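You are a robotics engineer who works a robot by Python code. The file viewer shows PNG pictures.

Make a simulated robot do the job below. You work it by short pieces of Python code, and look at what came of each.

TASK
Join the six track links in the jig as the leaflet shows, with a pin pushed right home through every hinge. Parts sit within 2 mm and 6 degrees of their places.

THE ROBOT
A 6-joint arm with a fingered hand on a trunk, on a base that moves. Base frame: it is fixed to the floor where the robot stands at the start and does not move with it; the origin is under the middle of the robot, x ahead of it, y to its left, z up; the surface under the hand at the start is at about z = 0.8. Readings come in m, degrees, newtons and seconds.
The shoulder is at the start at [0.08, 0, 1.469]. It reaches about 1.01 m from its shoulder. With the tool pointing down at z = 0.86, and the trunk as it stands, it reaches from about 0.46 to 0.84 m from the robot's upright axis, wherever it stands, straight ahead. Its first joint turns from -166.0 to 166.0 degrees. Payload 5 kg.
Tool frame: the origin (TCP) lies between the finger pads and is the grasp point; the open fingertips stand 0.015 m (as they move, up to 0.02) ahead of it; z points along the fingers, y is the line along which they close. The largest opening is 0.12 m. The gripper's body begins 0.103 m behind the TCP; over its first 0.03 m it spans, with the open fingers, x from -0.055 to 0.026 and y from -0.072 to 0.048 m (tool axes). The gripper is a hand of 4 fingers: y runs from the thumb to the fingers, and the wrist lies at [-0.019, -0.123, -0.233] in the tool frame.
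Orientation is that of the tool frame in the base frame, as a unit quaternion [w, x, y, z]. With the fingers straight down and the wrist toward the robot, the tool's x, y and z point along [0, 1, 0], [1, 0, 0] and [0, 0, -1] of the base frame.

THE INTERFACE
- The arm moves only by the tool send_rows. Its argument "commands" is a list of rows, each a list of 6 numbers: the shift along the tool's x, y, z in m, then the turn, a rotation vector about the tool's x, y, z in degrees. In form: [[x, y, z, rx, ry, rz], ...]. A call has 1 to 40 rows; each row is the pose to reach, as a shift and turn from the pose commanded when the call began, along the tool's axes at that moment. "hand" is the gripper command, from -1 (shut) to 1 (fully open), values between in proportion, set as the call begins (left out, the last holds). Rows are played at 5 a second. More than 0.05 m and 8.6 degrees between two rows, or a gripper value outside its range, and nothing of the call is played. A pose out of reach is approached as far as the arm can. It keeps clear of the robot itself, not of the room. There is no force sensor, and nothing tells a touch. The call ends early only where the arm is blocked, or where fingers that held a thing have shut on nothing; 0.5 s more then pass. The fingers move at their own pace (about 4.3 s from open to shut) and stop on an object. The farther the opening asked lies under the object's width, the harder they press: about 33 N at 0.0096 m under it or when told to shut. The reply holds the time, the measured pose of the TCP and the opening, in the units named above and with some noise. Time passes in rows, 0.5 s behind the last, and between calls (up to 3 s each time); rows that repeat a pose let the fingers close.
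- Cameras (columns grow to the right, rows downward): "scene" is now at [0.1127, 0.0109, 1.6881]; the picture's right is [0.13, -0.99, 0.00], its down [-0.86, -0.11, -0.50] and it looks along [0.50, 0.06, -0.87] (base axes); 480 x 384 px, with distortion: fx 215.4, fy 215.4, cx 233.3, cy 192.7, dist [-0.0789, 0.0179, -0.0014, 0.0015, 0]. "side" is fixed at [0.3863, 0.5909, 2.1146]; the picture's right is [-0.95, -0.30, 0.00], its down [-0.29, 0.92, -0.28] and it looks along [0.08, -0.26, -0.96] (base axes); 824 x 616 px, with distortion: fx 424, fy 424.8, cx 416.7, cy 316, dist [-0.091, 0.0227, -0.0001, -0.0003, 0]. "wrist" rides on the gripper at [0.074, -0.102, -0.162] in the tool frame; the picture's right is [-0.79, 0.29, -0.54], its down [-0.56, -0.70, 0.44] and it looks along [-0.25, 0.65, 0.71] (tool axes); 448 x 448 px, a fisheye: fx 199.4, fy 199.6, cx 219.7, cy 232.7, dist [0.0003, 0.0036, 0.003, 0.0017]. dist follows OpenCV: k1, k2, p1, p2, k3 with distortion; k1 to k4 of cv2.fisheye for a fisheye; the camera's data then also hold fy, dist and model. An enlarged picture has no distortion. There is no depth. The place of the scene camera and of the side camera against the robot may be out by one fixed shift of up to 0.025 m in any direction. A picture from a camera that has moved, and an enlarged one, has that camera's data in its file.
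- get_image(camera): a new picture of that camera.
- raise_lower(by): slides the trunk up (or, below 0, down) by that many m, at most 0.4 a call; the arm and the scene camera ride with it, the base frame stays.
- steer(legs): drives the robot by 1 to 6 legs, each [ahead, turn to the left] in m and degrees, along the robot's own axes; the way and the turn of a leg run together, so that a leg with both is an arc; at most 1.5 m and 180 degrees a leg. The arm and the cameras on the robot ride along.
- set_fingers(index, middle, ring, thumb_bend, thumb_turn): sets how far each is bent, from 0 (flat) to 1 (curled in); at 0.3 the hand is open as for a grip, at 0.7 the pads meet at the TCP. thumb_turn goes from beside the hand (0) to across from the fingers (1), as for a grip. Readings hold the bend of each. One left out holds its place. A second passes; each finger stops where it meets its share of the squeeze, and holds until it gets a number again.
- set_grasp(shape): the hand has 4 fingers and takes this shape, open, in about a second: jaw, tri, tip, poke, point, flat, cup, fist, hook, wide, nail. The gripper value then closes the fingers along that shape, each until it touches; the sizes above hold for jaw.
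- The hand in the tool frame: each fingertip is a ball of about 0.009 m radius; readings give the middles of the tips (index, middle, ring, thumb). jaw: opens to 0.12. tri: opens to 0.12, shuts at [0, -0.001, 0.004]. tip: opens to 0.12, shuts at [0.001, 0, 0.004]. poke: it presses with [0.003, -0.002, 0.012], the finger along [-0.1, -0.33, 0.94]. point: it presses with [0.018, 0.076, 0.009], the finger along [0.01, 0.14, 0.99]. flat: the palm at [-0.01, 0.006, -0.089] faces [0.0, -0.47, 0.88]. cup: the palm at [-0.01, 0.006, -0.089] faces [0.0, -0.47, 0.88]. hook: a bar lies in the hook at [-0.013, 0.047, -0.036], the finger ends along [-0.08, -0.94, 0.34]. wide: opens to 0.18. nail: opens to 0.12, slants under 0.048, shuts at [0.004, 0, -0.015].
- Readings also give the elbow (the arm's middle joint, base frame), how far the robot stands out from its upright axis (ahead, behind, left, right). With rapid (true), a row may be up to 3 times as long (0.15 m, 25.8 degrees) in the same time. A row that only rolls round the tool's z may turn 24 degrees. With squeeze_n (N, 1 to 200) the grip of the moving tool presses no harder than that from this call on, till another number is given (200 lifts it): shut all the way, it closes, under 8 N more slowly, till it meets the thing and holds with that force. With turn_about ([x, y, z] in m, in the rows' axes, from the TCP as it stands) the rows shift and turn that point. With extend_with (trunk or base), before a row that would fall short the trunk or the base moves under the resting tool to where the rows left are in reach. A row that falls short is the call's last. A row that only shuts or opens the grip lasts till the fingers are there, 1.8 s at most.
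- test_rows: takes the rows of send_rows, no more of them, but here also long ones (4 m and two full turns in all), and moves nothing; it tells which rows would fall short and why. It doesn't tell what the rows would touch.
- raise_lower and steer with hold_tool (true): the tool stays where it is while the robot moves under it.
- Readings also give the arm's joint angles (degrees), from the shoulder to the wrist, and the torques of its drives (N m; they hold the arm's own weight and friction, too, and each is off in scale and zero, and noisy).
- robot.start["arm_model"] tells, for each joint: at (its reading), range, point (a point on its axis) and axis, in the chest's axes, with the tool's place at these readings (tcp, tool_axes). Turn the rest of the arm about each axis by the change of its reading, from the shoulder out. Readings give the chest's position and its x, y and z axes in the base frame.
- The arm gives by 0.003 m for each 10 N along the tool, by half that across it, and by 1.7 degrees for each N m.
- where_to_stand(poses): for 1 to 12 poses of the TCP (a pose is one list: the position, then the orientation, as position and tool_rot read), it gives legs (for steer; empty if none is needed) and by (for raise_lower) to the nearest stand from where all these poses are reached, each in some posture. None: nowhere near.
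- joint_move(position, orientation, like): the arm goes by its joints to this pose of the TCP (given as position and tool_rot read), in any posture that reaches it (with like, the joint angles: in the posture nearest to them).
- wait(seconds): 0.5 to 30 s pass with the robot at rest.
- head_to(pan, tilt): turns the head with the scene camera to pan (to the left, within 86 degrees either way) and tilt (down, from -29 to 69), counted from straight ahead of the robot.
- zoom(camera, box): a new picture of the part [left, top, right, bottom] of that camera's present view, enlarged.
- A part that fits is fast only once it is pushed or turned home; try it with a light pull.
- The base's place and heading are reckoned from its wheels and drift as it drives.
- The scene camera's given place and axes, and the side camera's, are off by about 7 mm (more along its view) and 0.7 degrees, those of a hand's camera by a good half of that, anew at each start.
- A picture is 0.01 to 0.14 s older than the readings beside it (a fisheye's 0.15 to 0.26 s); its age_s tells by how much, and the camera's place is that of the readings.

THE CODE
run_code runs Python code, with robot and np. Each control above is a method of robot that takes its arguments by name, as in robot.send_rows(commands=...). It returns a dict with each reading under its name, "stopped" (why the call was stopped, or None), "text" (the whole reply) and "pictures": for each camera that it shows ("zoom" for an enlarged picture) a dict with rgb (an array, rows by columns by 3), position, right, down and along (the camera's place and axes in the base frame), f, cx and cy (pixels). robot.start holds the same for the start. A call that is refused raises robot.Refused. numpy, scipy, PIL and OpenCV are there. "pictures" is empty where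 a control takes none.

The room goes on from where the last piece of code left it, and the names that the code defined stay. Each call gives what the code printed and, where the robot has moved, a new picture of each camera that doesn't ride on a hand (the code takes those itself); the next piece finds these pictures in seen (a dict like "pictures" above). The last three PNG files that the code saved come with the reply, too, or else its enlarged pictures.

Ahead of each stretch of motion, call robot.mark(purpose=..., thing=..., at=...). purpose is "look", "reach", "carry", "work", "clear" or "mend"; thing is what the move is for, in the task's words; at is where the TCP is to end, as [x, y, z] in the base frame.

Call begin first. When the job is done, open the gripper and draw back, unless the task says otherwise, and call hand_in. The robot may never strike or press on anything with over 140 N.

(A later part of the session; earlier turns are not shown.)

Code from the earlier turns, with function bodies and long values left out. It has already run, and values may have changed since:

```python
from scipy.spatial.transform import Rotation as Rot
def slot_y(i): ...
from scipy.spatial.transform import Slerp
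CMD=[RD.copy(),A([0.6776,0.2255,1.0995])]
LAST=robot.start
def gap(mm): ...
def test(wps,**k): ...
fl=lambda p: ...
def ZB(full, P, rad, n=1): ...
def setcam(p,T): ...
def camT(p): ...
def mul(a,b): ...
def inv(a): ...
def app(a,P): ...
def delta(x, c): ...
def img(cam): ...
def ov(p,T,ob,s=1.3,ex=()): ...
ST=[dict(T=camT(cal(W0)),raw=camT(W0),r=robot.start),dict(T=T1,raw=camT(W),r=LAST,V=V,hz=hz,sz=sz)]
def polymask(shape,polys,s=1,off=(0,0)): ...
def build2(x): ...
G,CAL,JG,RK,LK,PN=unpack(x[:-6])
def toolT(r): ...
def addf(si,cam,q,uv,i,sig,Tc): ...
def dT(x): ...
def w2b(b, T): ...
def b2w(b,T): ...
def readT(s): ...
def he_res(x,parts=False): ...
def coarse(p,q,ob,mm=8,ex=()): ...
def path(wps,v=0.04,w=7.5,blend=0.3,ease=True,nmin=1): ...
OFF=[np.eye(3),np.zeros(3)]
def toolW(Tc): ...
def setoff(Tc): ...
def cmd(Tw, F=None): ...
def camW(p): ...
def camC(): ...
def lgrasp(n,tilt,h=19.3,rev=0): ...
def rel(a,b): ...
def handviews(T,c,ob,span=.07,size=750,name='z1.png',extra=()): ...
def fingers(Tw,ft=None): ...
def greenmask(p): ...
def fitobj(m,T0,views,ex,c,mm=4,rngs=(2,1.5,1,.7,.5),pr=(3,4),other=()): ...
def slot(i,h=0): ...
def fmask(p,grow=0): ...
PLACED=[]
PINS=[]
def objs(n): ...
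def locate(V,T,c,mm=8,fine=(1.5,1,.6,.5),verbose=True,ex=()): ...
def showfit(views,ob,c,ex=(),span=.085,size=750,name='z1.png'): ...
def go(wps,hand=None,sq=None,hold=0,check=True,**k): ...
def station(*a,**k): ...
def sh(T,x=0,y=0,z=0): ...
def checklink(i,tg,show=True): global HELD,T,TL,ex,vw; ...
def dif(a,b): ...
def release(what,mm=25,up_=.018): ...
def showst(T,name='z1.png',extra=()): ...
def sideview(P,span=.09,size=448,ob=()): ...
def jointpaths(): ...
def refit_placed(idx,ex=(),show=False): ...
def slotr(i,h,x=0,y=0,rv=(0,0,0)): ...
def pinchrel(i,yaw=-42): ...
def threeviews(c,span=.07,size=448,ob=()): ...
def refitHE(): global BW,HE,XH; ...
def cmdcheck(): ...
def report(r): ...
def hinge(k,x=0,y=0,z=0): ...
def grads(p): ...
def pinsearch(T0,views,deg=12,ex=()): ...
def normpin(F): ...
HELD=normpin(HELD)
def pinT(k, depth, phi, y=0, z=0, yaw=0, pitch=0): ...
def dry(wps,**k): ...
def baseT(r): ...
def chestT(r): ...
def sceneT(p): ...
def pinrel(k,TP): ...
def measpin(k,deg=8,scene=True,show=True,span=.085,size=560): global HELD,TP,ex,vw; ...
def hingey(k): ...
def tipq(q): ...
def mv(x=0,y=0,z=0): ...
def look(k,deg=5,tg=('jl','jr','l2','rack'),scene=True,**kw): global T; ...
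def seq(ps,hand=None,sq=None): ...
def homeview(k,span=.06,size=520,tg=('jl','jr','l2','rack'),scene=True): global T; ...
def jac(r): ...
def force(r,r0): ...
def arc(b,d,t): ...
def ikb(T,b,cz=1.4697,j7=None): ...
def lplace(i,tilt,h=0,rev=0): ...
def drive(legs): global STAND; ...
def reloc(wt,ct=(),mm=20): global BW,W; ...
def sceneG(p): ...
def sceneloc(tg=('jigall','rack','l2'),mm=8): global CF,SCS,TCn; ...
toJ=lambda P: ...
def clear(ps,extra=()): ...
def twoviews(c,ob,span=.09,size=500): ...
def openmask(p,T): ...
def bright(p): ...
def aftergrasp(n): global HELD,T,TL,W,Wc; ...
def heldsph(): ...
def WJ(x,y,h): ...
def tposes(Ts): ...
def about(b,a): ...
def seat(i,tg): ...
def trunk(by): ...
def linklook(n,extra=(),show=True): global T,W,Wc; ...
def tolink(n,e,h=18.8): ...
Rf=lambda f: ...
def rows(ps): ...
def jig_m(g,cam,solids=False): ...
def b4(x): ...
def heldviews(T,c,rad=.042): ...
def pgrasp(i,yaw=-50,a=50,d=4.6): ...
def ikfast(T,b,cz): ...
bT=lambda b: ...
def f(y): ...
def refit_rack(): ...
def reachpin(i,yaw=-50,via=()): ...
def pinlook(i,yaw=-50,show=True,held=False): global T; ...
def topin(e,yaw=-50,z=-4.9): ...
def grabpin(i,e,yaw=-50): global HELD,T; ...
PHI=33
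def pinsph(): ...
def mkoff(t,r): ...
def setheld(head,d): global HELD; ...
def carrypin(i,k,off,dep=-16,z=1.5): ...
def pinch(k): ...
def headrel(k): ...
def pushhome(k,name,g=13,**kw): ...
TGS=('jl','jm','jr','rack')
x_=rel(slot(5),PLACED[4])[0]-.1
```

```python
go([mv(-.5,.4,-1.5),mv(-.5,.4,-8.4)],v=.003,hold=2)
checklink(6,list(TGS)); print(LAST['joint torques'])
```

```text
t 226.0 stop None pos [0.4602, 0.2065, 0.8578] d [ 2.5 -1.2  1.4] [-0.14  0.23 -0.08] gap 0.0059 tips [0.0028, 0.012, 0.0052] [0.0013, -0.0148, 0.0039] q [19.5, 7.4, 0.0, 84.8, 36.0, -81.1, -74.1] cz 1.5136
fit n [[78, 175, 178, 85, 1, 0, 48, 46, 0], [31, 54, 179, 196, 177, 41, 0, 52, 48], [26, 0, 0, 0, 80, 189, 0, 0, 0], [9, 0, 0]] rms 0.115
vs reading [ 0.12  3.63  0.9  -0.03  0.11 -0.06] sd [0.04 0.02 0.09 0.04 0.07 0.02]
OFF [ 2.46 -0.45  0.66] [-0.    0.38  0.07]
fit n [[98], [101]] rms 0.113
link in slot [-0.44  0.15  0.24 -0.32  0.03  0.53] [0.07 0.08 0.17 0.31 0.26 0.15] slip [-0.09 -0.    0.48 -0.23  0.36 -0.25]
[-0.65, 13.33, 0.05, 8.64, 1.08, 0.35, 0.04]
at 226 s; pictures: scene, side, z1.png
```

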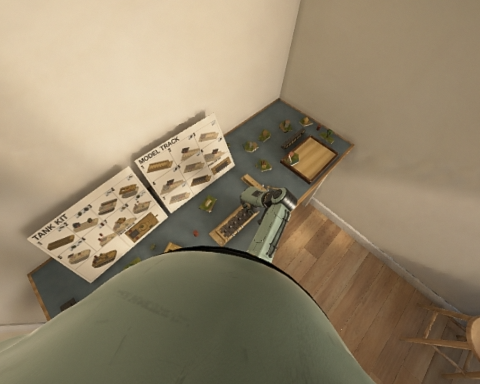

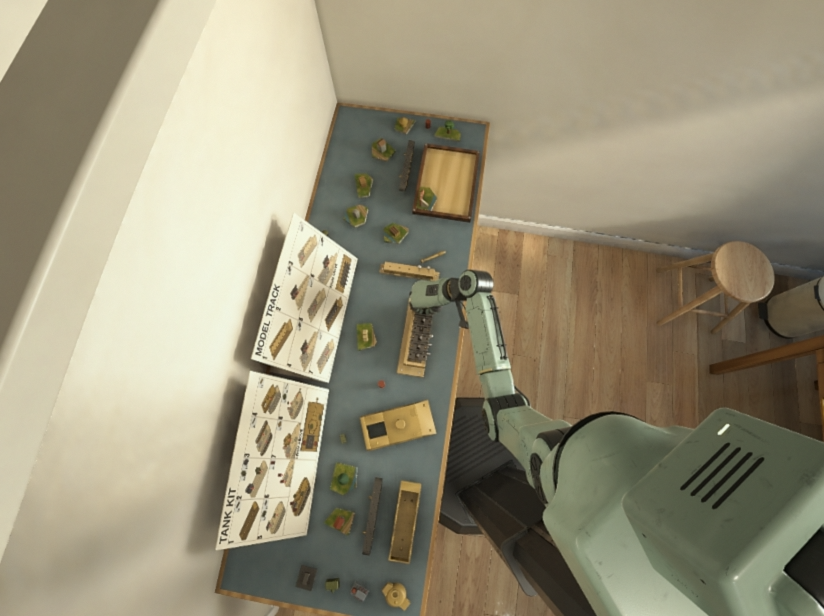

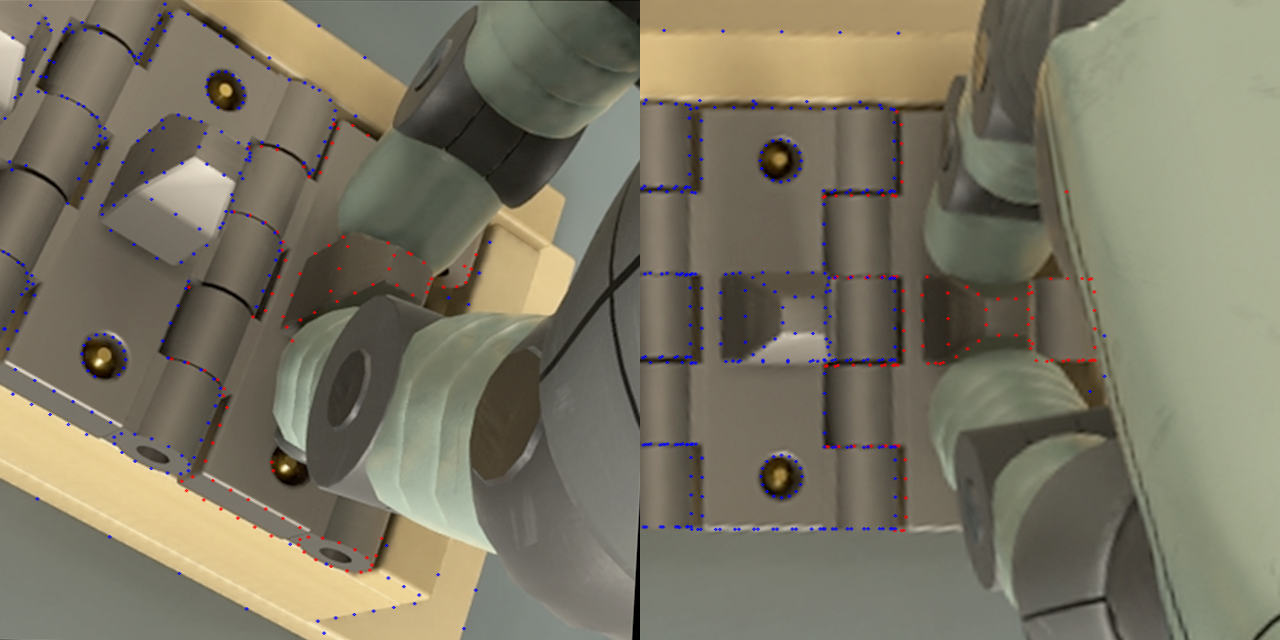

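```python
PLACED.append(slot(6))
release('sixth track link',mm=19,up_=.02)
OFF[:]=mkoff([3.5,.8,-1.],[-.2,.52,.2])
g_=pgrasp(2,-50); sl=Slerp([0,1],Rot.from_matrix([CMD[0],g_[0]]))
top=g_[1]+[0,.008,.05]; u_=CMD[1]+[0,-.004,.035]
wp=[(sl(.06).as_matrix(),u_),(sl(.55).as_matrix(),u_*.45+top*.55+[0,0,.018]),(g_[0],top),(g_[0],g_[1]+[0,0,.014])]; kw=dict(v=[.025,.045,.045,.018],w=8.2,blend=.45)
dry(wp,**kw); clear(path(wp,**kw)[1:-3]); clear([g_])
```

```text
t 228.0 stop None pos [0.4589, 0.2066, 0.8755] d [ 1.2 -1.1 -0.9] [-0.14  0.23 -0.08] gap 0.0186 tips [0.0008, 0.019, 0.0052] [-0.0001, -0.0203, 0.0037] q [19.6, 7.2, 0.0, 88.1, 35.8, -83.6, -72.3] cz 1.5136
n 14 min [ -9.   2.  69. -60. -85. -71.] max [ 20.  13. 103.  35. -52.  18.] end [ -9.  13.  69. -60. -52.  18.] err 0.0
{'pin1': (32, 2), 'pin2': (29, 0), 'horn6': (30, 0)}
{'pin1': (6, 2), 'pin2': (-12, 0), 'rack': (22, 2)}
at 228 s; pictures: scene, side
```

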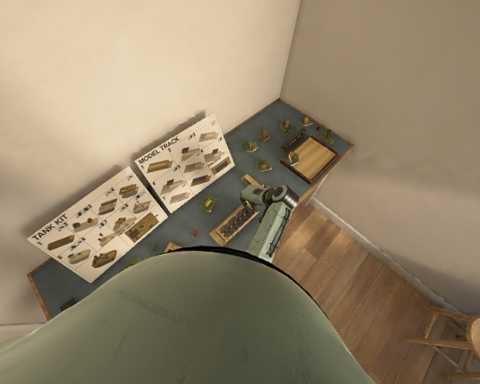

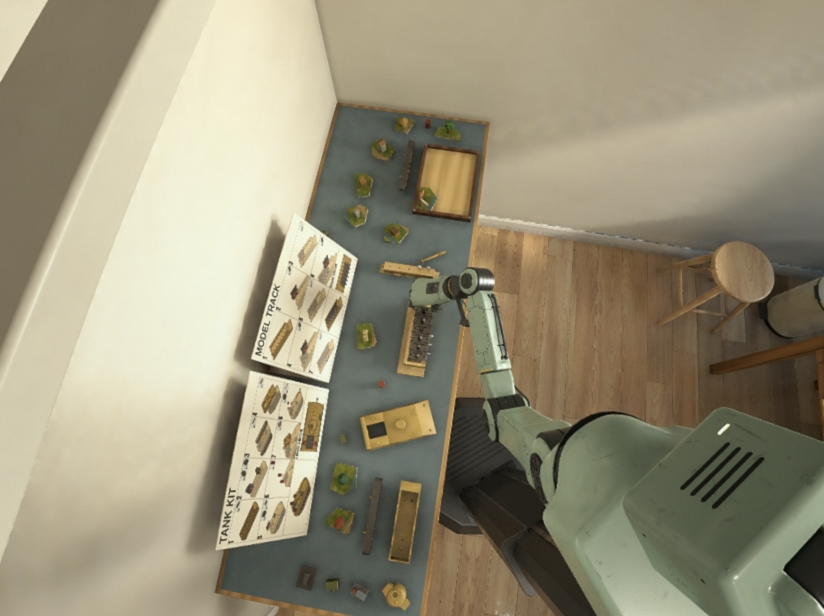

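```python
robot.mark(purpose='reach',thing='fourth pin in the rack',at=fl(g_[1]))
go(wp,hold=2,**kw)
e=pinlook(2)
```

```text
t 231.4 stop None pos [0.5214, 0.0804, 0.884] d [1.8 0.6 0.5] [0.1  0.27 0.02] gap 0.0179 tips [0.0008, 0.019, 0.0052] [-0.0001, -0.0203, 0.0037] q [-9.3, 13.7, 0.0, 67.9, -60.6, -52.0, 18.6] cz 1.5136
fit n [[77, 0, 0], [79, 42, 79], [34, 0, 0, 0, 0, 0, 12, 0, 0, 0]] rms 0.094
vs reading [ 0.19  2.7   0.25 -0.12 -0.03 -0.01] sd [0.05 0.09 0.06 0.07 0.05 0.07]
OFF [ 3.47  0.82 -1.25] [-0.08  0.3   0.05]
pinch vs head top [ 0.14 -0.04  9.03]
at 231 s; pictures: scene, side, z1.png
```

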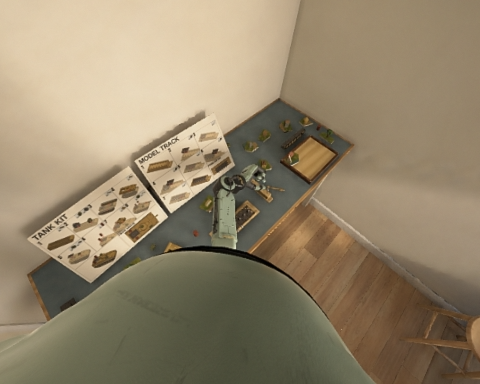

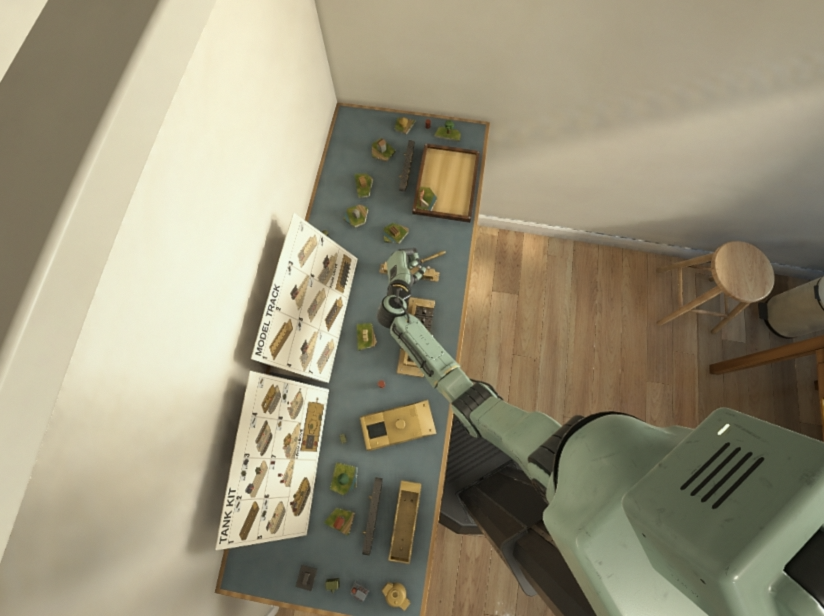

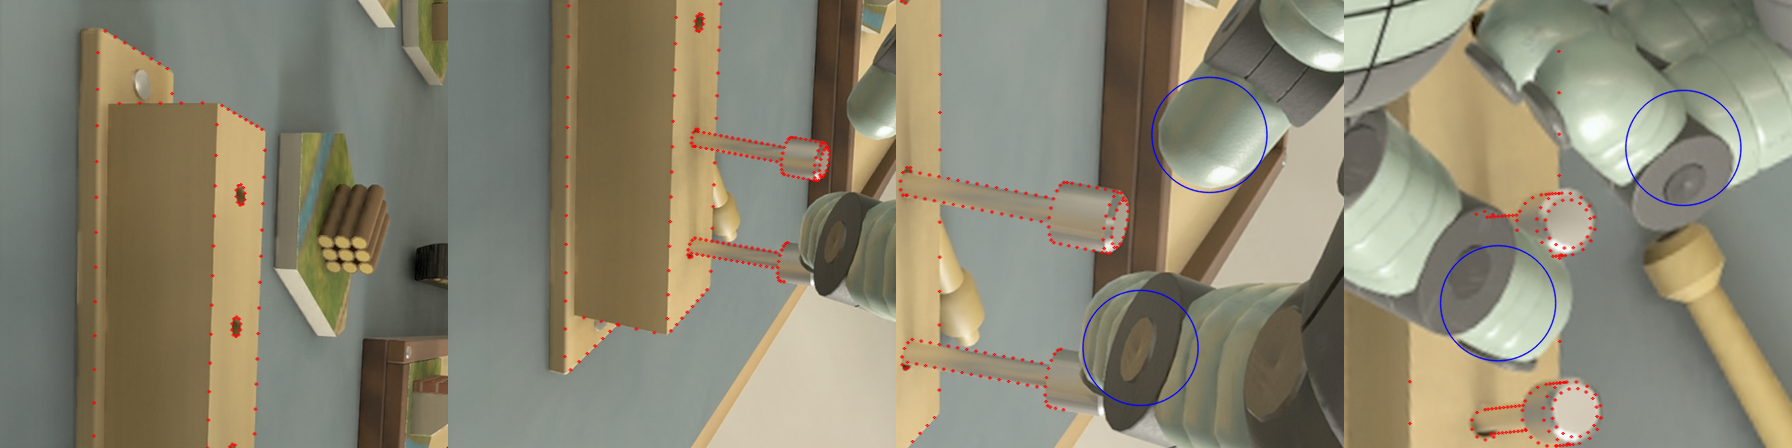

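```python
grabpin(2,e)
```

```text
t 232.9 stop None pos [0.5217, 0.0787, 0.8718] d [ 1.9 -1.5  1.7] [-0.04  0.21 -0.03] gap 0.0179 tips [0.0008, 0.019, 0.0052] [-0.0001, -0.0203, 0.0037] q [-9.4, 14.5, 0.0, 64.7, -62.4, -50.9, 21.4] cz 1.5136
fit n [[76, 0, 0], [79, 19, 56], [34, 0, 0, 0, 0, 0, 11, 0, 0, 0]] rms 0.09
vs reading [ 1.5   2.76 -1.17 -0.14  0.    0.02] sd [0.06 0.1  0.06 0.06 0.05 0.07]
OFF [ 4.2   0.64 -1.1 ] [-0.04  0.27  0.07]
pinch vs head top [ 0.7   0.72 -4.07]
t 234.4 stop None pos [0.5199, 0.0795, 0.8697] d [ 0.8 -0.9  0.4] [-0.04  0.21 -0.03] gap 0.0045 tips [0.0019, 0.0094, 0.0052] [-0.0005, -0.0134, 0.0028] q [-9.3, 14.3, 0.0, 64.8, -62.4, -50.7, 21.4] cz 1.5136
fit n [[77, 0], [81, 23], [33, 0, 0, 0, 0, 0, 11, 0, 0, 0]] rms 0.078
vs reading [ 0.82  2.78 -0.27 -0.   -0.19 -0.12] sd [0.07 0.11 0.06 0.06 0.05 0.07]
OFF [ 3.5   0.24 -0.69] [-0.04  0.31  0.08]
pinch vs head top [-0.28 -0.36 -4.49]
head [1.7976 0.2395 4.6402] dir [ 0.7561 -0.0325  0.6537]
at 234 s; pictures: scene, side, z1.png
```

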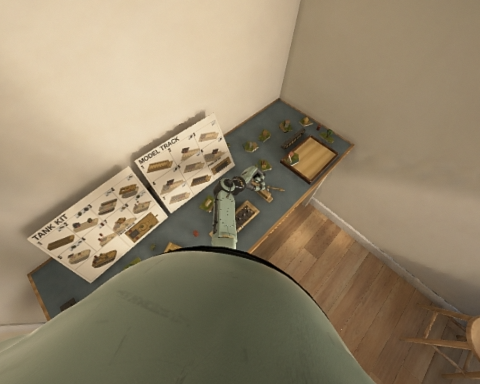

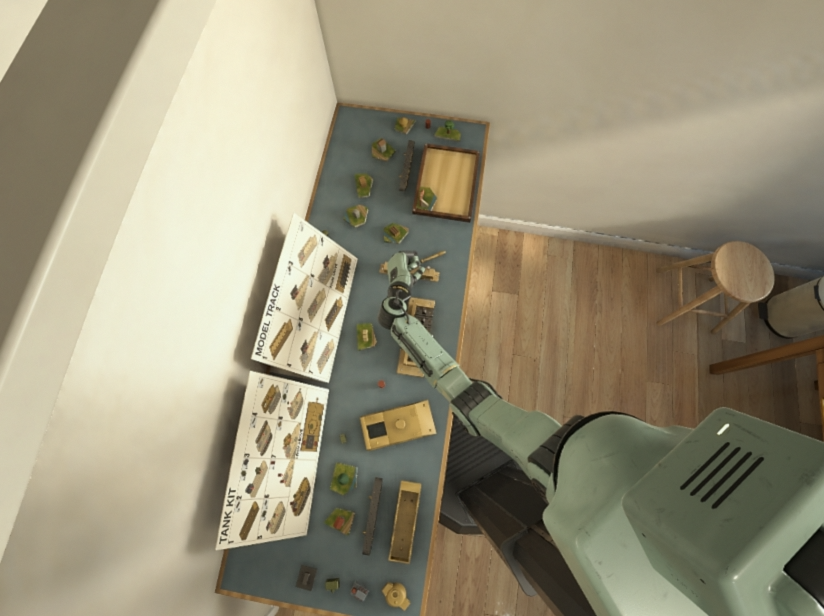

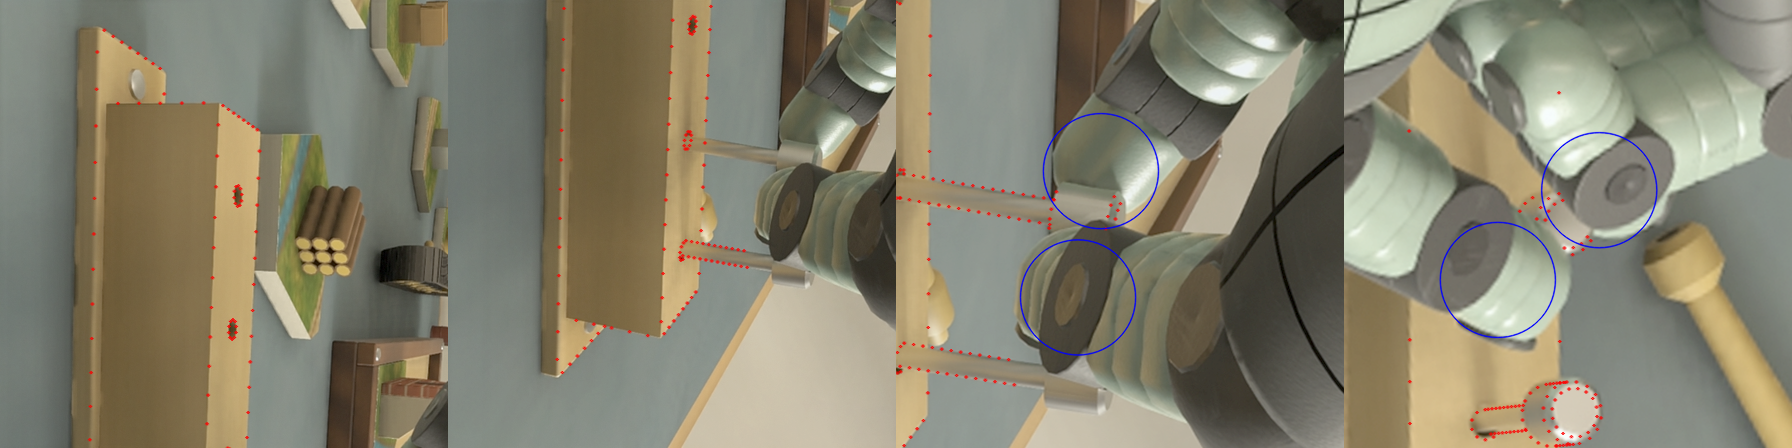

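```python
setheld([2.5,-.3,3.3],[.742,-.065,.667])
OINS=mkoff([3.6,-1.0,.5],[-.15,.48,.46])
wp,kw,e_=carrypin(2,4,OINS,dep=-15,z=1.)
robot.mark(purpose='carry',thing='fourth pin to hinge 4',at=fl(e_[1]))
go(wp,hold=2,**kw)
refit_placed([2,3,4,5])
look(4,8,tg=TGS); print(hingey(4))
```

```text
n 21 min [ -9.  -8.  67. -61. -81.   9.] max [ 41.  13. 106.  32. -51.  23.] end [ 41.  -8.  94.  32. -76.  21.] err 0.0
{'table': (17, 1), 'pin1': (24, 22), 'horn5': (31, 22), 'horn6': (14, 22), 'jig': (16, 22), 'rack': (32, 22)}
t 239.1 stop None pos [0.3461, 0.2322, 0.8393] d [ 1.7 -0.3  0.3] [ 0.02  0.59 -0.04] gap 0.0051 tips [0.0027, 0.0111, 0.0051] [-0.0005, -0.0134, 0.0028] q [39.2, -7.8, 0.0, 94.5, 30.8, -75.8, 22.0] cz 1.5136
fit n [[146, 138, 235, 238, 230, 235, 225]] rms 0.126
placed [ 0.35  0.22  0.31  0.02  0.22  0.06 -0.26 -0.08 -0.03 -0.31  0.04  0.52
 -0.1   0.09]
fit n [[81, 165, 168, 80, 0, 0, 0, 51, 49, 0], [43, 60, 168, 186, 177, 34, 0, 40, 50, 49], [76, 0, 0, 0, 36, 160, 204, 0, 0, 0], [147, 80]] rms 0.115
vs reading [ 1.61  1.72  1.53 -0.02 -0.06  0.1 ] sd [0.03 0.02 0.05 0.02 0.03 0.01]
OFF [ 4.76 -0.23  0.56] [0.1  0.62 0.04]
fit n [[185, 218, 194, 194, 191, 205, 200, 46, 50, 46], [158, 74]] rms 0.138
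fit n [[94], [67], [59]] rms 0.141
tip x y z, yaw, dip [-14.23   0.6    3.79   0.2   -1.46] expected [-13.75   0.1    0.95  -0.42   0.09] head [ 2.8645 -0.8162  2.146 ] dir [ 0.7519 -0.0888  0.6533]
0.18985506903244243
at 239 s; pictures: scene, side, z1.png
```

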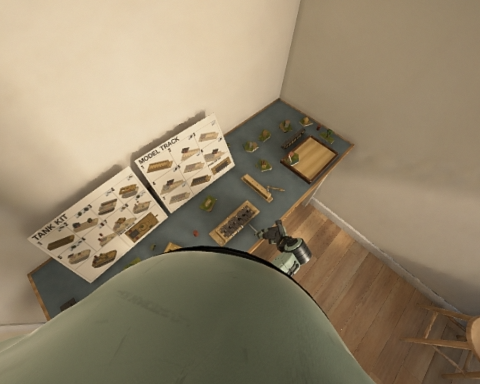

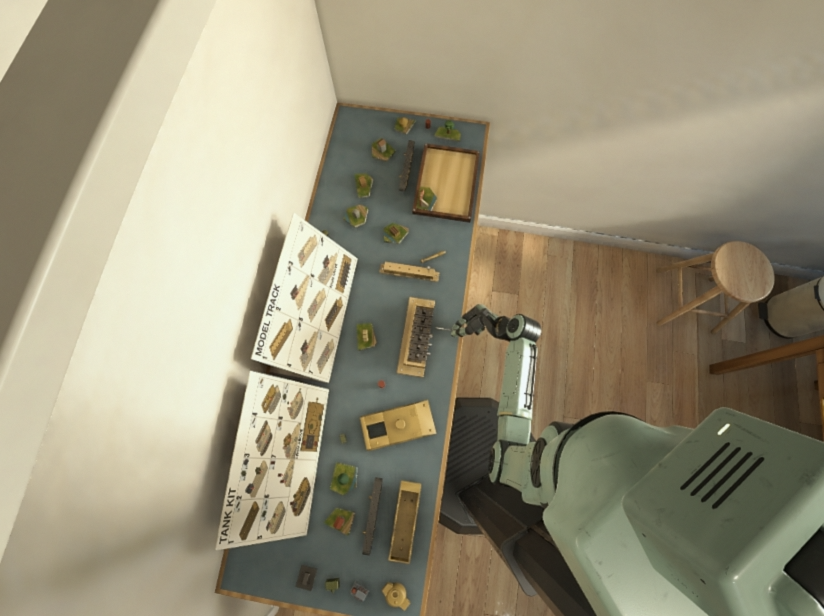

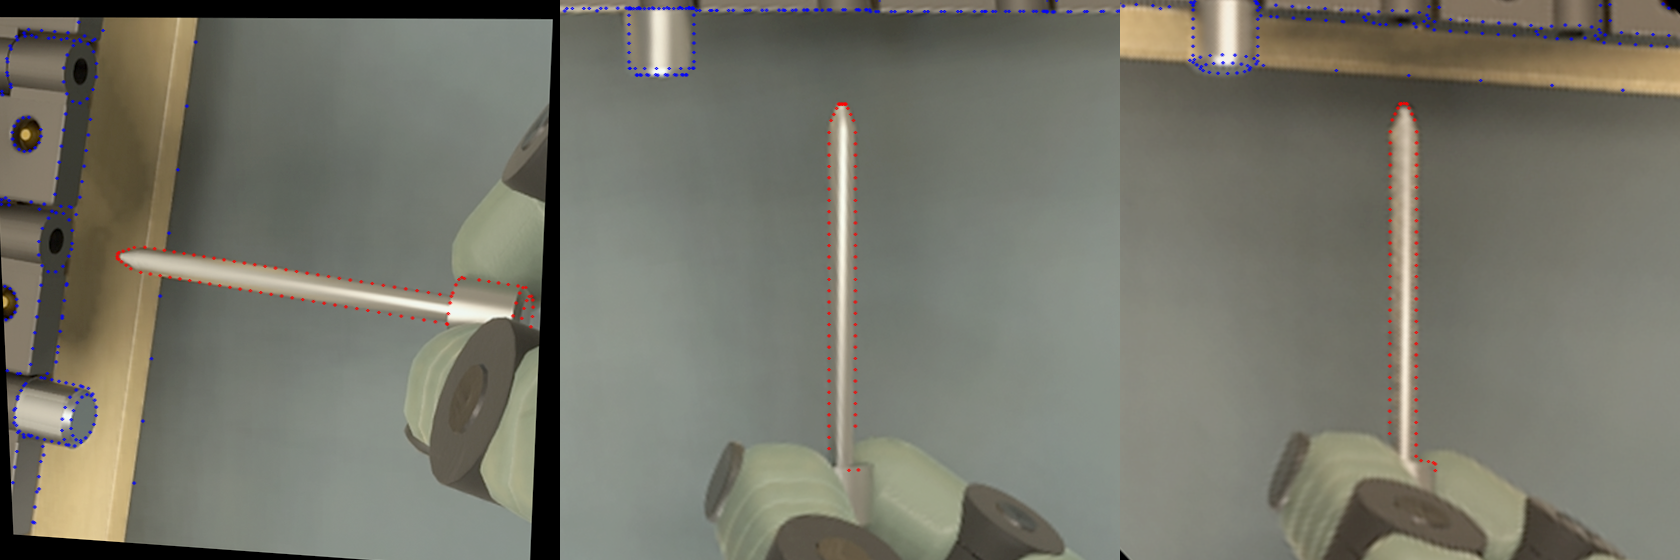

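```python
go([cmd(pinT(4,-9,PHI,y=.2,z=.4),HELD),cmd(pinT(4,-2.8,PHI,y=.2,z=.2),HELD)],v=.003,w=1.2,hold=2)
look(4,3,tg=TGS); print(pinch(4),headrel(4))
```

```text
t 241.0 stop None pos [0.3552, 0.2342, 0.8379] d [-0.5 -0.1  0.9] [-0.08  0.09  0.13] gap 0.0051 tips [0.0026, 0.0104, 0.0054] [0.0013, -0.0132, 0.003] q [36.7, -8.0, 0.0, 94.8, 29.4, -74.4, 24.2] cz 1.5136
fit n [[79, 164, 167, 69, 0, 0, 0, 51, 50, 0], [42, 61, 171, 183, 176, 28, 0, 37, 50, 50], [76, 0, 0, 0, 35, 164, 209, 0, 0, 0], [145, 79]] rms 0.115
vs reading [ 0.37  1.25  2.47 -0.05 -0.18  0.07] sd [0.03 0.02 0.05 0.02 0.03 0.01]
OFF [ 3.41 -0.55  1.01] [0.01 0.23 0.28]
fit n [[188, 218, 194, 190, 193, 204, 194, 46, 45, 46], [158, 74]] rms 0.138
fit n [[95], [55], [52]] rms 0.114
tip x y z, yaw, dip [-4.14 -0.05 -0.77 -0.05  1.71] expected [-4.19  0.38  1.06  0.24 -0.37] head [ 3.154  -0.8927  1.9284] dir [ 0.7347 -0.065   0.6752]
[-63.9   0.4  -2.3] [-63.8   0.    1. ]
at 241 s; pictures: scene, side, z1.png
```

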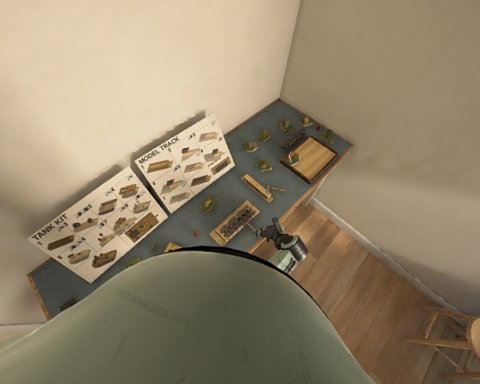

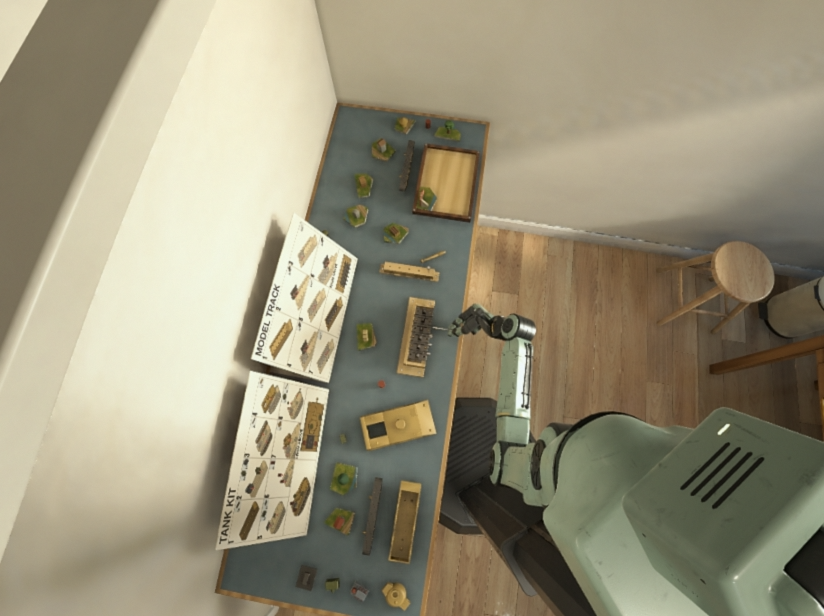

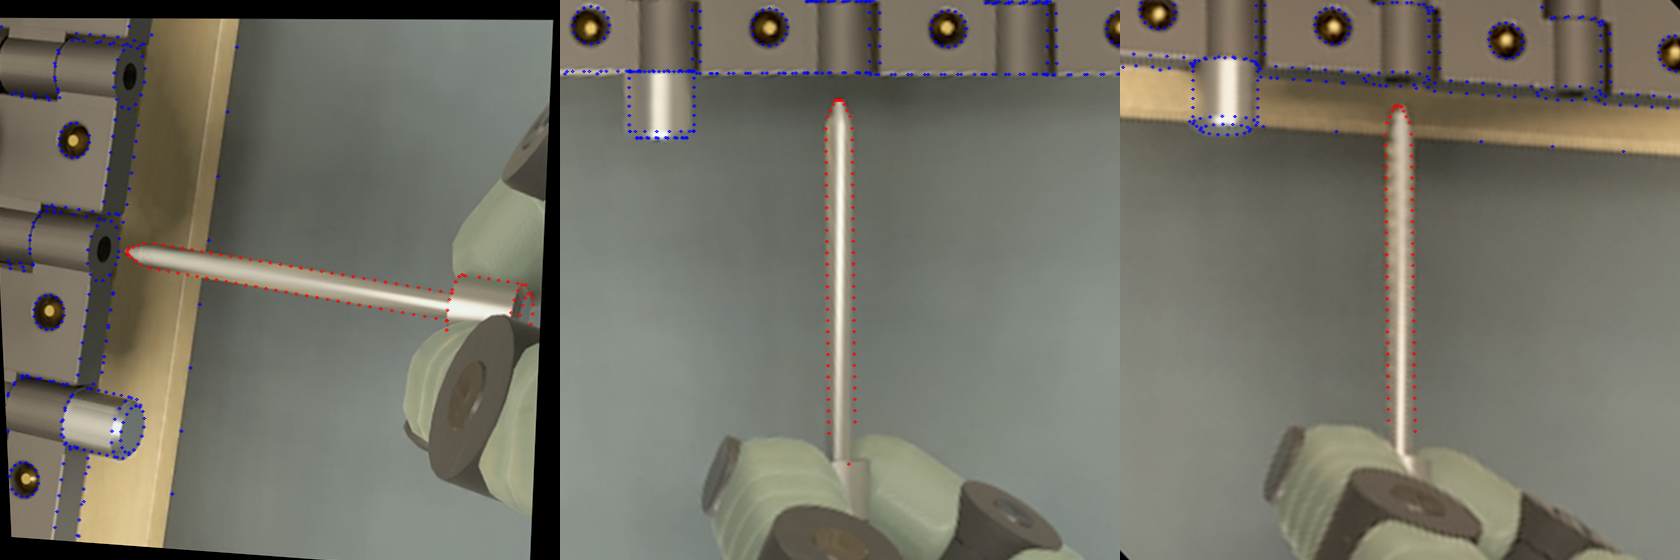

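```python
robot.mark(purpose='work',thing='fourth pin into hinge 4',at=fl(mv(52,0,-1)[1]))
go([mv(2.3,.3,.8),mv(9.6,.3,.6)],v=[.002,.0025],hold=1)
look(4,2,tg=TGS); print(pinch(4),headrel(4))
```

```text
t 242.7 stop None pos [0.3669, 0.2361, 0.8372] d [ 1.8 -0.2 -0.4] [-0.08  0.09  0.13] gap 0.0051 tips [0.0026, 0.0104, 0.0054] [0.0013, -0.0132, 0.003] q [34.9, -8.0, 0.0, 94.9, 29.0, -73.6, 25.8] cz 1.5136
fit n [[82, 166, 173, 78, 0, 0, 0, 50, 50, 0], [40, 47, 174, 188, 174, 29, 0, 29, 49, 50], [76, 0, 0, 0, 33, 164, 207, 0, 0, 0], [146, 83]] rms 0.113
vs reading [ 2.06  1.76  1.48  0.1  -0.08 -0.  ] sd [0.03 0.02 0.05 0.02 0.03 0.01]
OFF [ 3.44 -0.69  0.92] [-0.    0.24  0.29]
fit n [[188, 217, 194, 189, 190, 202, 197, 46, 47, 45], [158, 74]] rms 0.137
fit n [[83], [48], [51]] rms 0.111
tip x y z, yaw, dip [ 5.66  0.13 -1.18 -0.08  1.79] expected [ 5.4   0.11 -0.27 -0.04  1.72] head [ 2.8925 -0.5104  2.6788] dir [ 0.7344 -0.0639  0.6757]
[-54.4   0.5  -1.8] [-54.    0.2   0.7]
at 243 s; pictures: scene, side, z1.png
```

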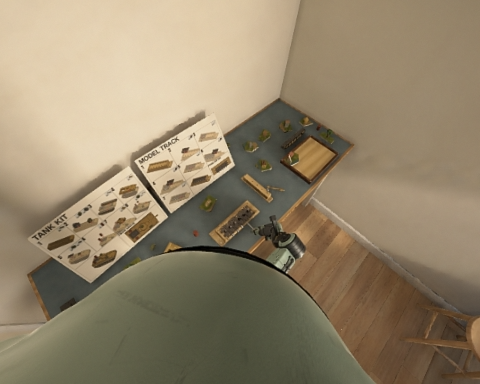

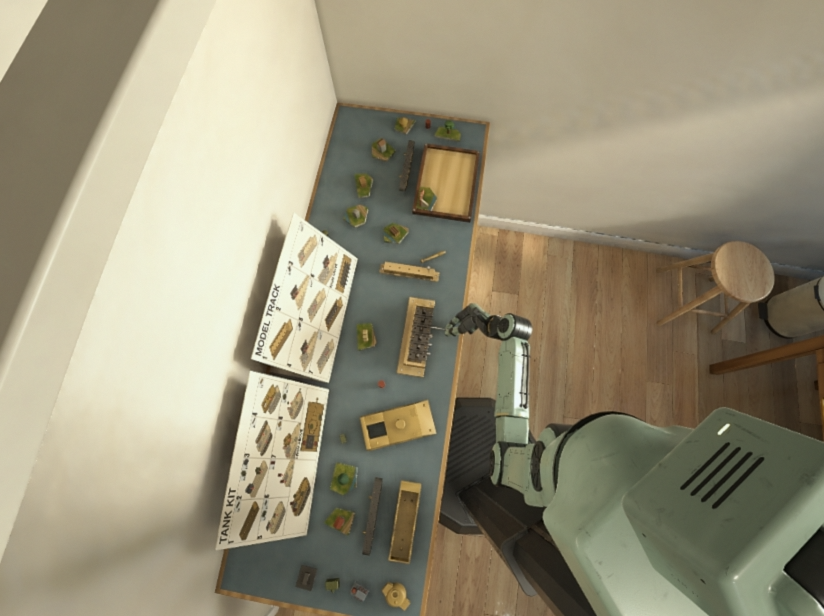

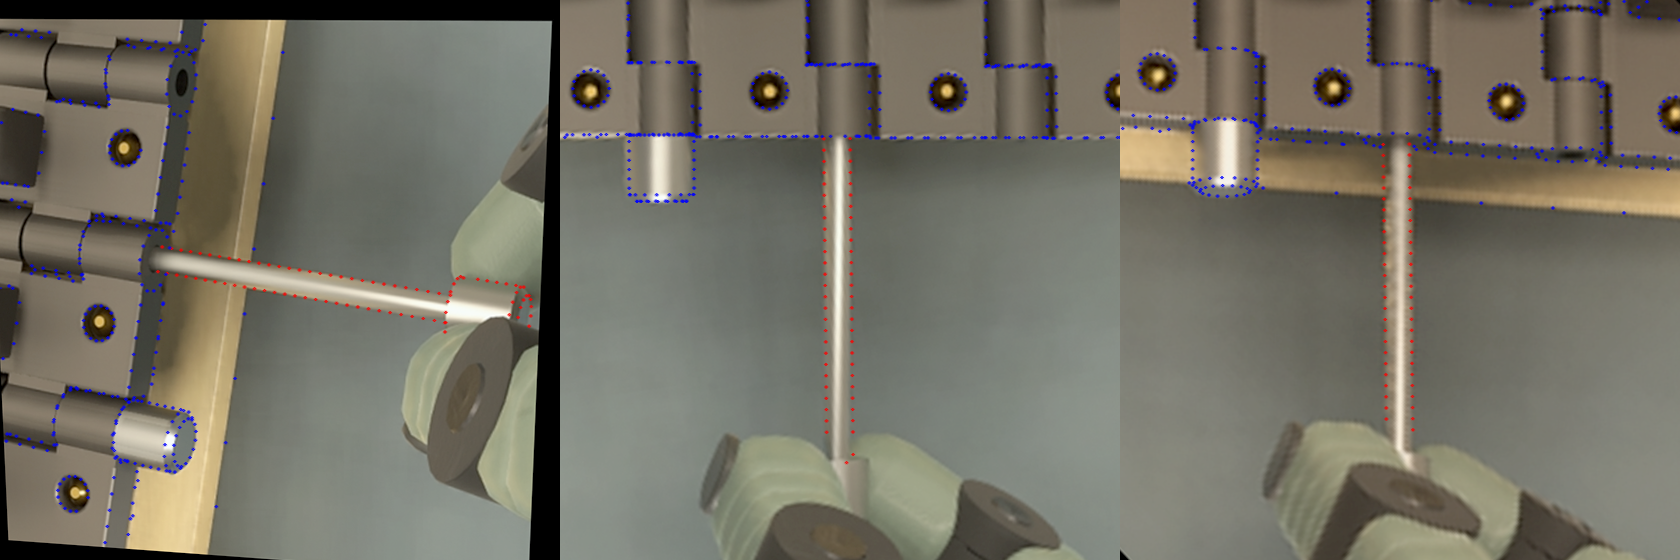

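```python
go([mv(8,-.2,-1.),mv(42.3,-.3,-1.1)],v=.005,hold=1)
look(4,0,tg=TGS); print(pinch(4),headrel(4))
```

```text
t 245.2 stop None pos [0.4065, 0.2425, 0.8367] d [-0.3 -0.8  0.2] [-0.08  0.09  0.13] gap 0.0055 tips [0.0026, 0.0104, 0.0054] [0.0013, -0.0132, 0.003] q [27.5, -7.2, 0.0, 94.0, 27.3, -70.0, 32.6] cz 1.5136
fit n [[80, 168, 169, 77, 0, 0, 0, 50, 46, 0], [35, 29, 160, 186, 159, 21, 0, 21, 50, 17], [77, 0, 0, 0, 22, 160, 213, 0, 0, 0], [148, 81]] rms 0.117
vs reading [ 0.81  2.32  0.85 -0.11 -0.1   0.01] sd [0.02 0.02 0.05 0.02 0.03 0.01]
OFF [ 2.82 -1.07  1.49] [0.02 0.22 0.26]
fit n [[188, 219, 194, 194, 185, 200, 191, 45, 47, 48], [158, 75]] rms 0.149
fit n [[36], [13], [0]] rms 0.102
tip x y z, yaw, dip [47.1   0.85 -0.45  1.02  0.18] expected [47.   -0.46 -1.66 -0.1   1.76] head [ 2.6673 -0.4014  3.0715] dir [ 0.7409 -0.0952  0.6648]
[-13.   -0.   -2.3] [-12.6  -0.2  -0.3]
at 245 s; pictures: scene, side, z1.png
```

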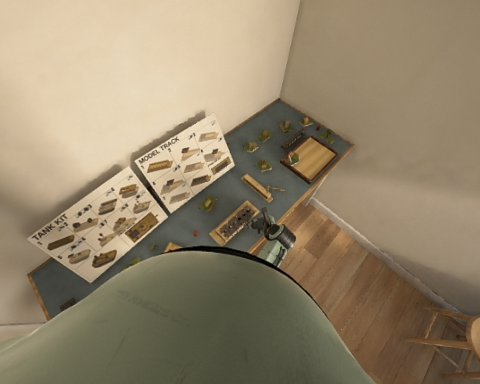

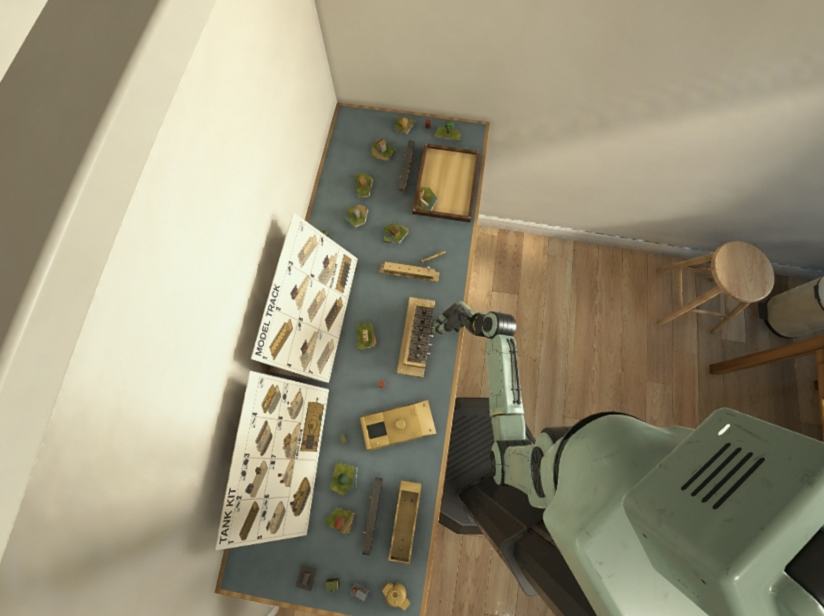

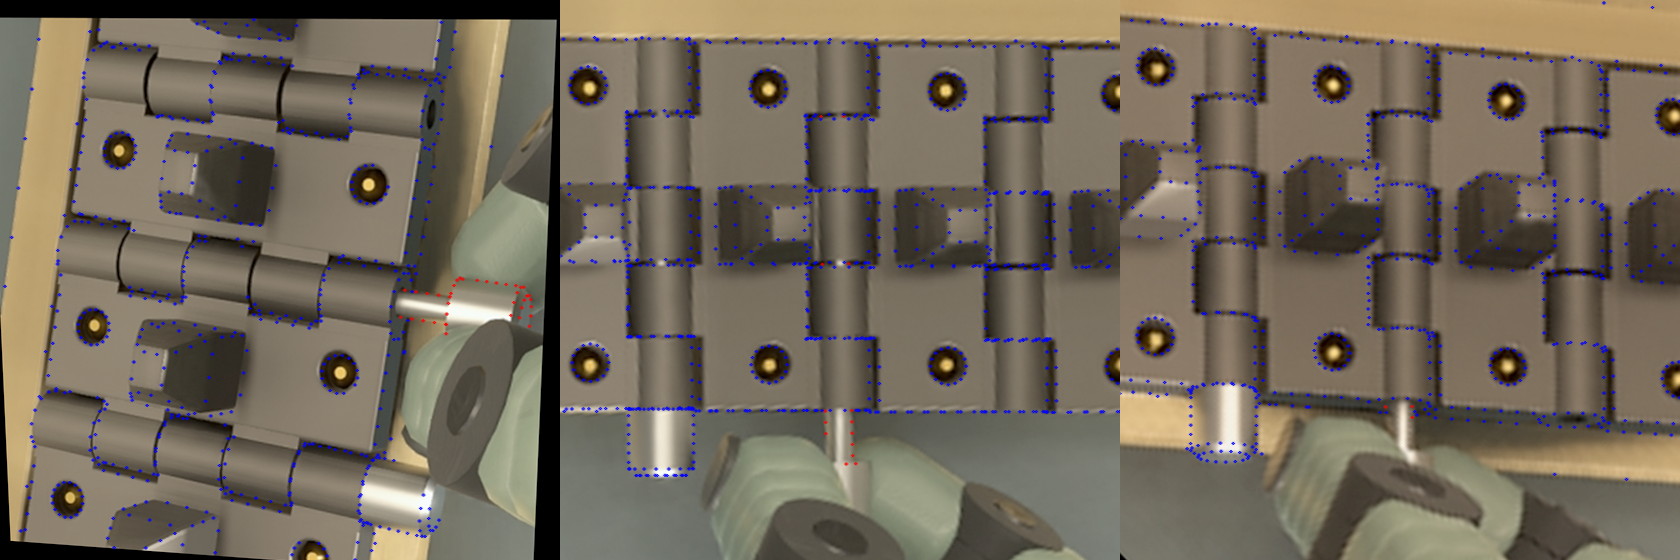

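```python
pushhome(4,'fourth',tg=TGS)
```

```text
t 247.0 stop None pos [0.392, 0.2394, 0.8379] d [ 0.7 -1.   0.3] [-0.12  0.06  0.23] gap 0.0112 tips [0.0021, 0.0162, 0.0039] [0.0002, -0.0181, 0.0043] q [30.2, -7.5, 0.0, 94.4, 28.0, -71.3, 30.2] cz 1.5136
t 249.5 stop None pos [0.4042, 0.2402, 0.8379] d [-0.9 -2.6  0.3] [-0.05  0.12  0.02] gap 0.0 tips [0.0031, 0.0058, 0.0045] [-0.0022, -0.0071, 0.0037] q [27.9, -7.2, 0.0, 94.1, 27.2, -70.3, 32.4] cz 1.5145
fit n [[81, 167, 169, 69, 0, 0, 0, 50, 49, 0], [38, 33, 159, 190, 173, 20, 0, 25, 49, 40], [76, 0, 0, 0, 25, 157, 208, 0, 0, 0], [146, 80]] rms 0.121
vs reading [ 1.01  1.9   1.66  0.01 -0.07 -0.02] sd [0.02 0.02 0.05 0.02 0.03 0.01]
OFF [ 1.97 -2.17  0.88] [0.01 0.27 0.24]
fit n [[187, 219, 196, 193, 187, 197, 192, 47, 45, 48], [158, 73]] rms 0.147
pinch vs hole [-15.8  -1.2  -1.8]
at 250 s; pictures: scene, side, z1.png
```

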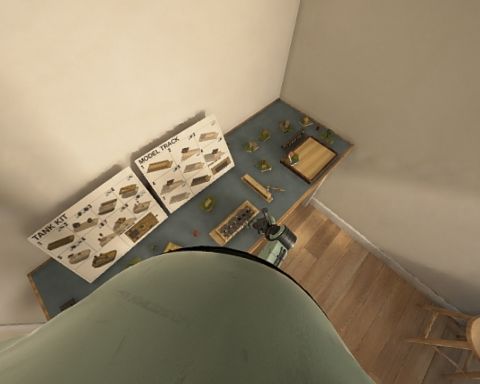

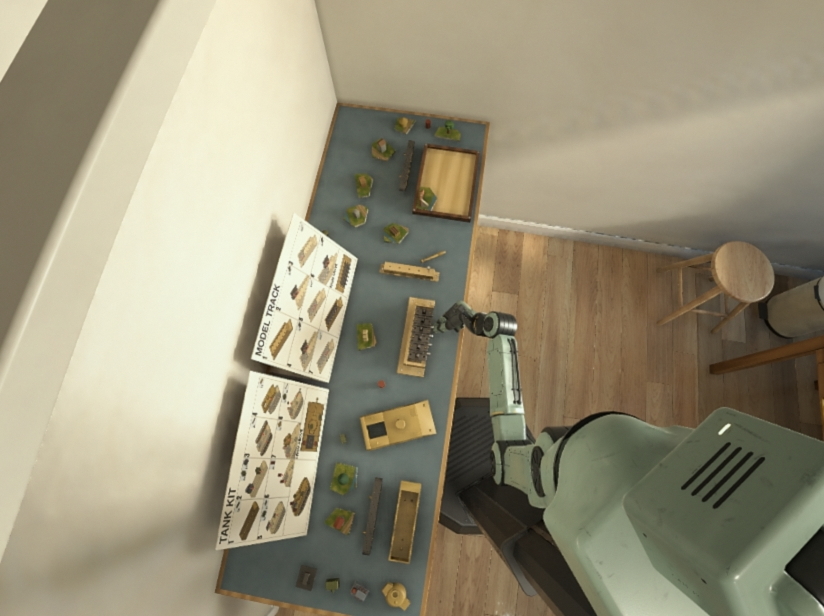

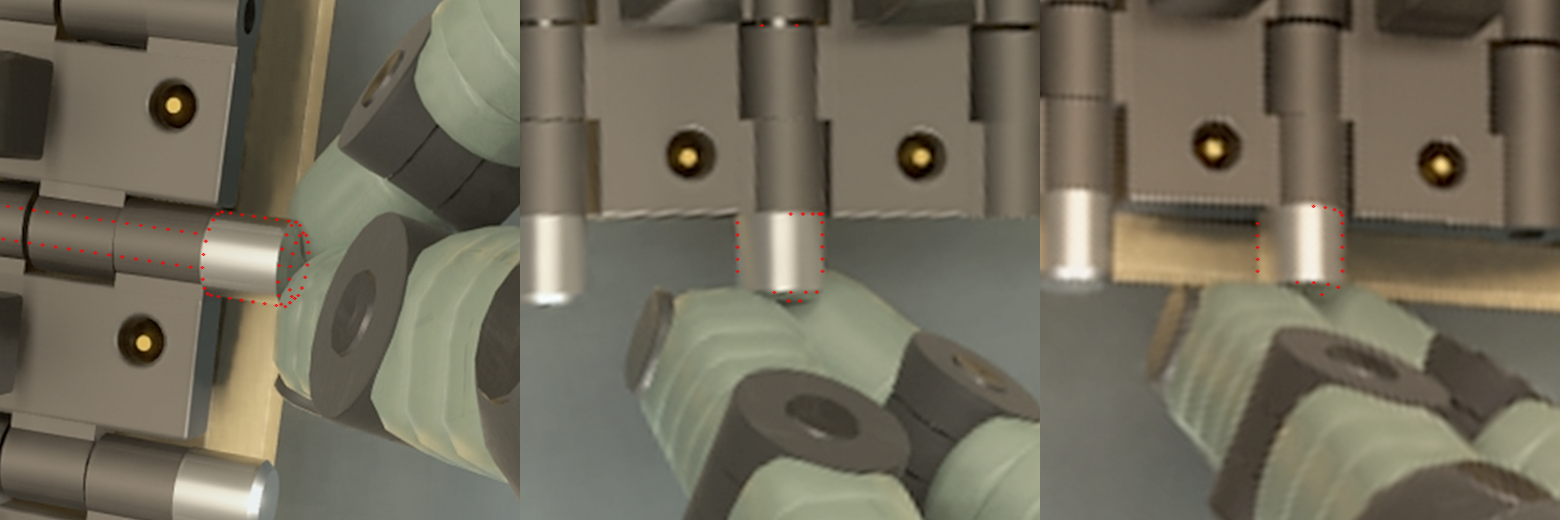

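```python
PINS.append(pinT(4,G['S']+.3,0))
OFF[:]=mkoff([3.6,.6,-1.],[-.08,.35,.1])
YW=-45
g_=pgrasp(1,YW); sl=Slerp([0,1],Rot.from_matrix([CMD[0],g_[0]]))
top=g_[1]+[0,.008,.05]; b1=mv(-24,-15,45)[1]
wp=[mv(-14),(sl(.12).as_matrix(),b1),(sl(.6).as_matrix(),b1*.4+top*.6+[0,0,.022]),(g_[0],top),(g_[0],g_[1]+[0,0,.014])]; kw=dict(v=[.012]+[.045]*3+[.018],w=8.2,blend=.45)
dry(wp,**kw); clear(path(wp,**kw)[3:-3]); clear([g_])
```

```text
n 20 min [ -5.  -8.  76. -56. -77.   4.] max [ 31.   8. 106.  28. -45.  31.] end [ -5.   8.  76. -56. -45.  10.] err 0.0
{'pin1': (28, 0)}
{'pin1': (-12, 0), 'rack': (22, 2)}
at 250 s; pictures: none, as the robot has not moved
```

```python
robot.mark(purpose='reach',thing='fifth pin in the rack',at=fl(g_[1]))
go(wp,hand=gap(19),hold=2,**kw)
e=pinlook(1,YW)
```

```text
t 254.1 stop None pos [0.4906, 0.0731, 0.8849] d [ 0.5 -0.9  1.4] [-0.19  0.25 -0.17] gap 0.0182 tips [0.0011, 0.0179, 0.0055] [0.0001, -0.0195, 0.0043] q [-5.2, 8.1, 0.0, 75.4, -56.6, -45.4, 10.2] cz 1.5145
fit n [[75, 0], [85, 81], [33, 0, 0, 0, 0, 0, 32, 0, 0, 0, 0]] rms 0.09
vs reading [ 1.21  2.73 -0.4  -0.2  -0.07 -0.15] sd [0.05 0.11 0.07 0.07 0.04 0.04]
OFF [ 2.76  0.14 -0.84] [-0.28  0.33 -0.05]
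pinch vs head top [-0.44 -0.96  9.45]
at 254 s; pictures: scene, side, z1.png
```

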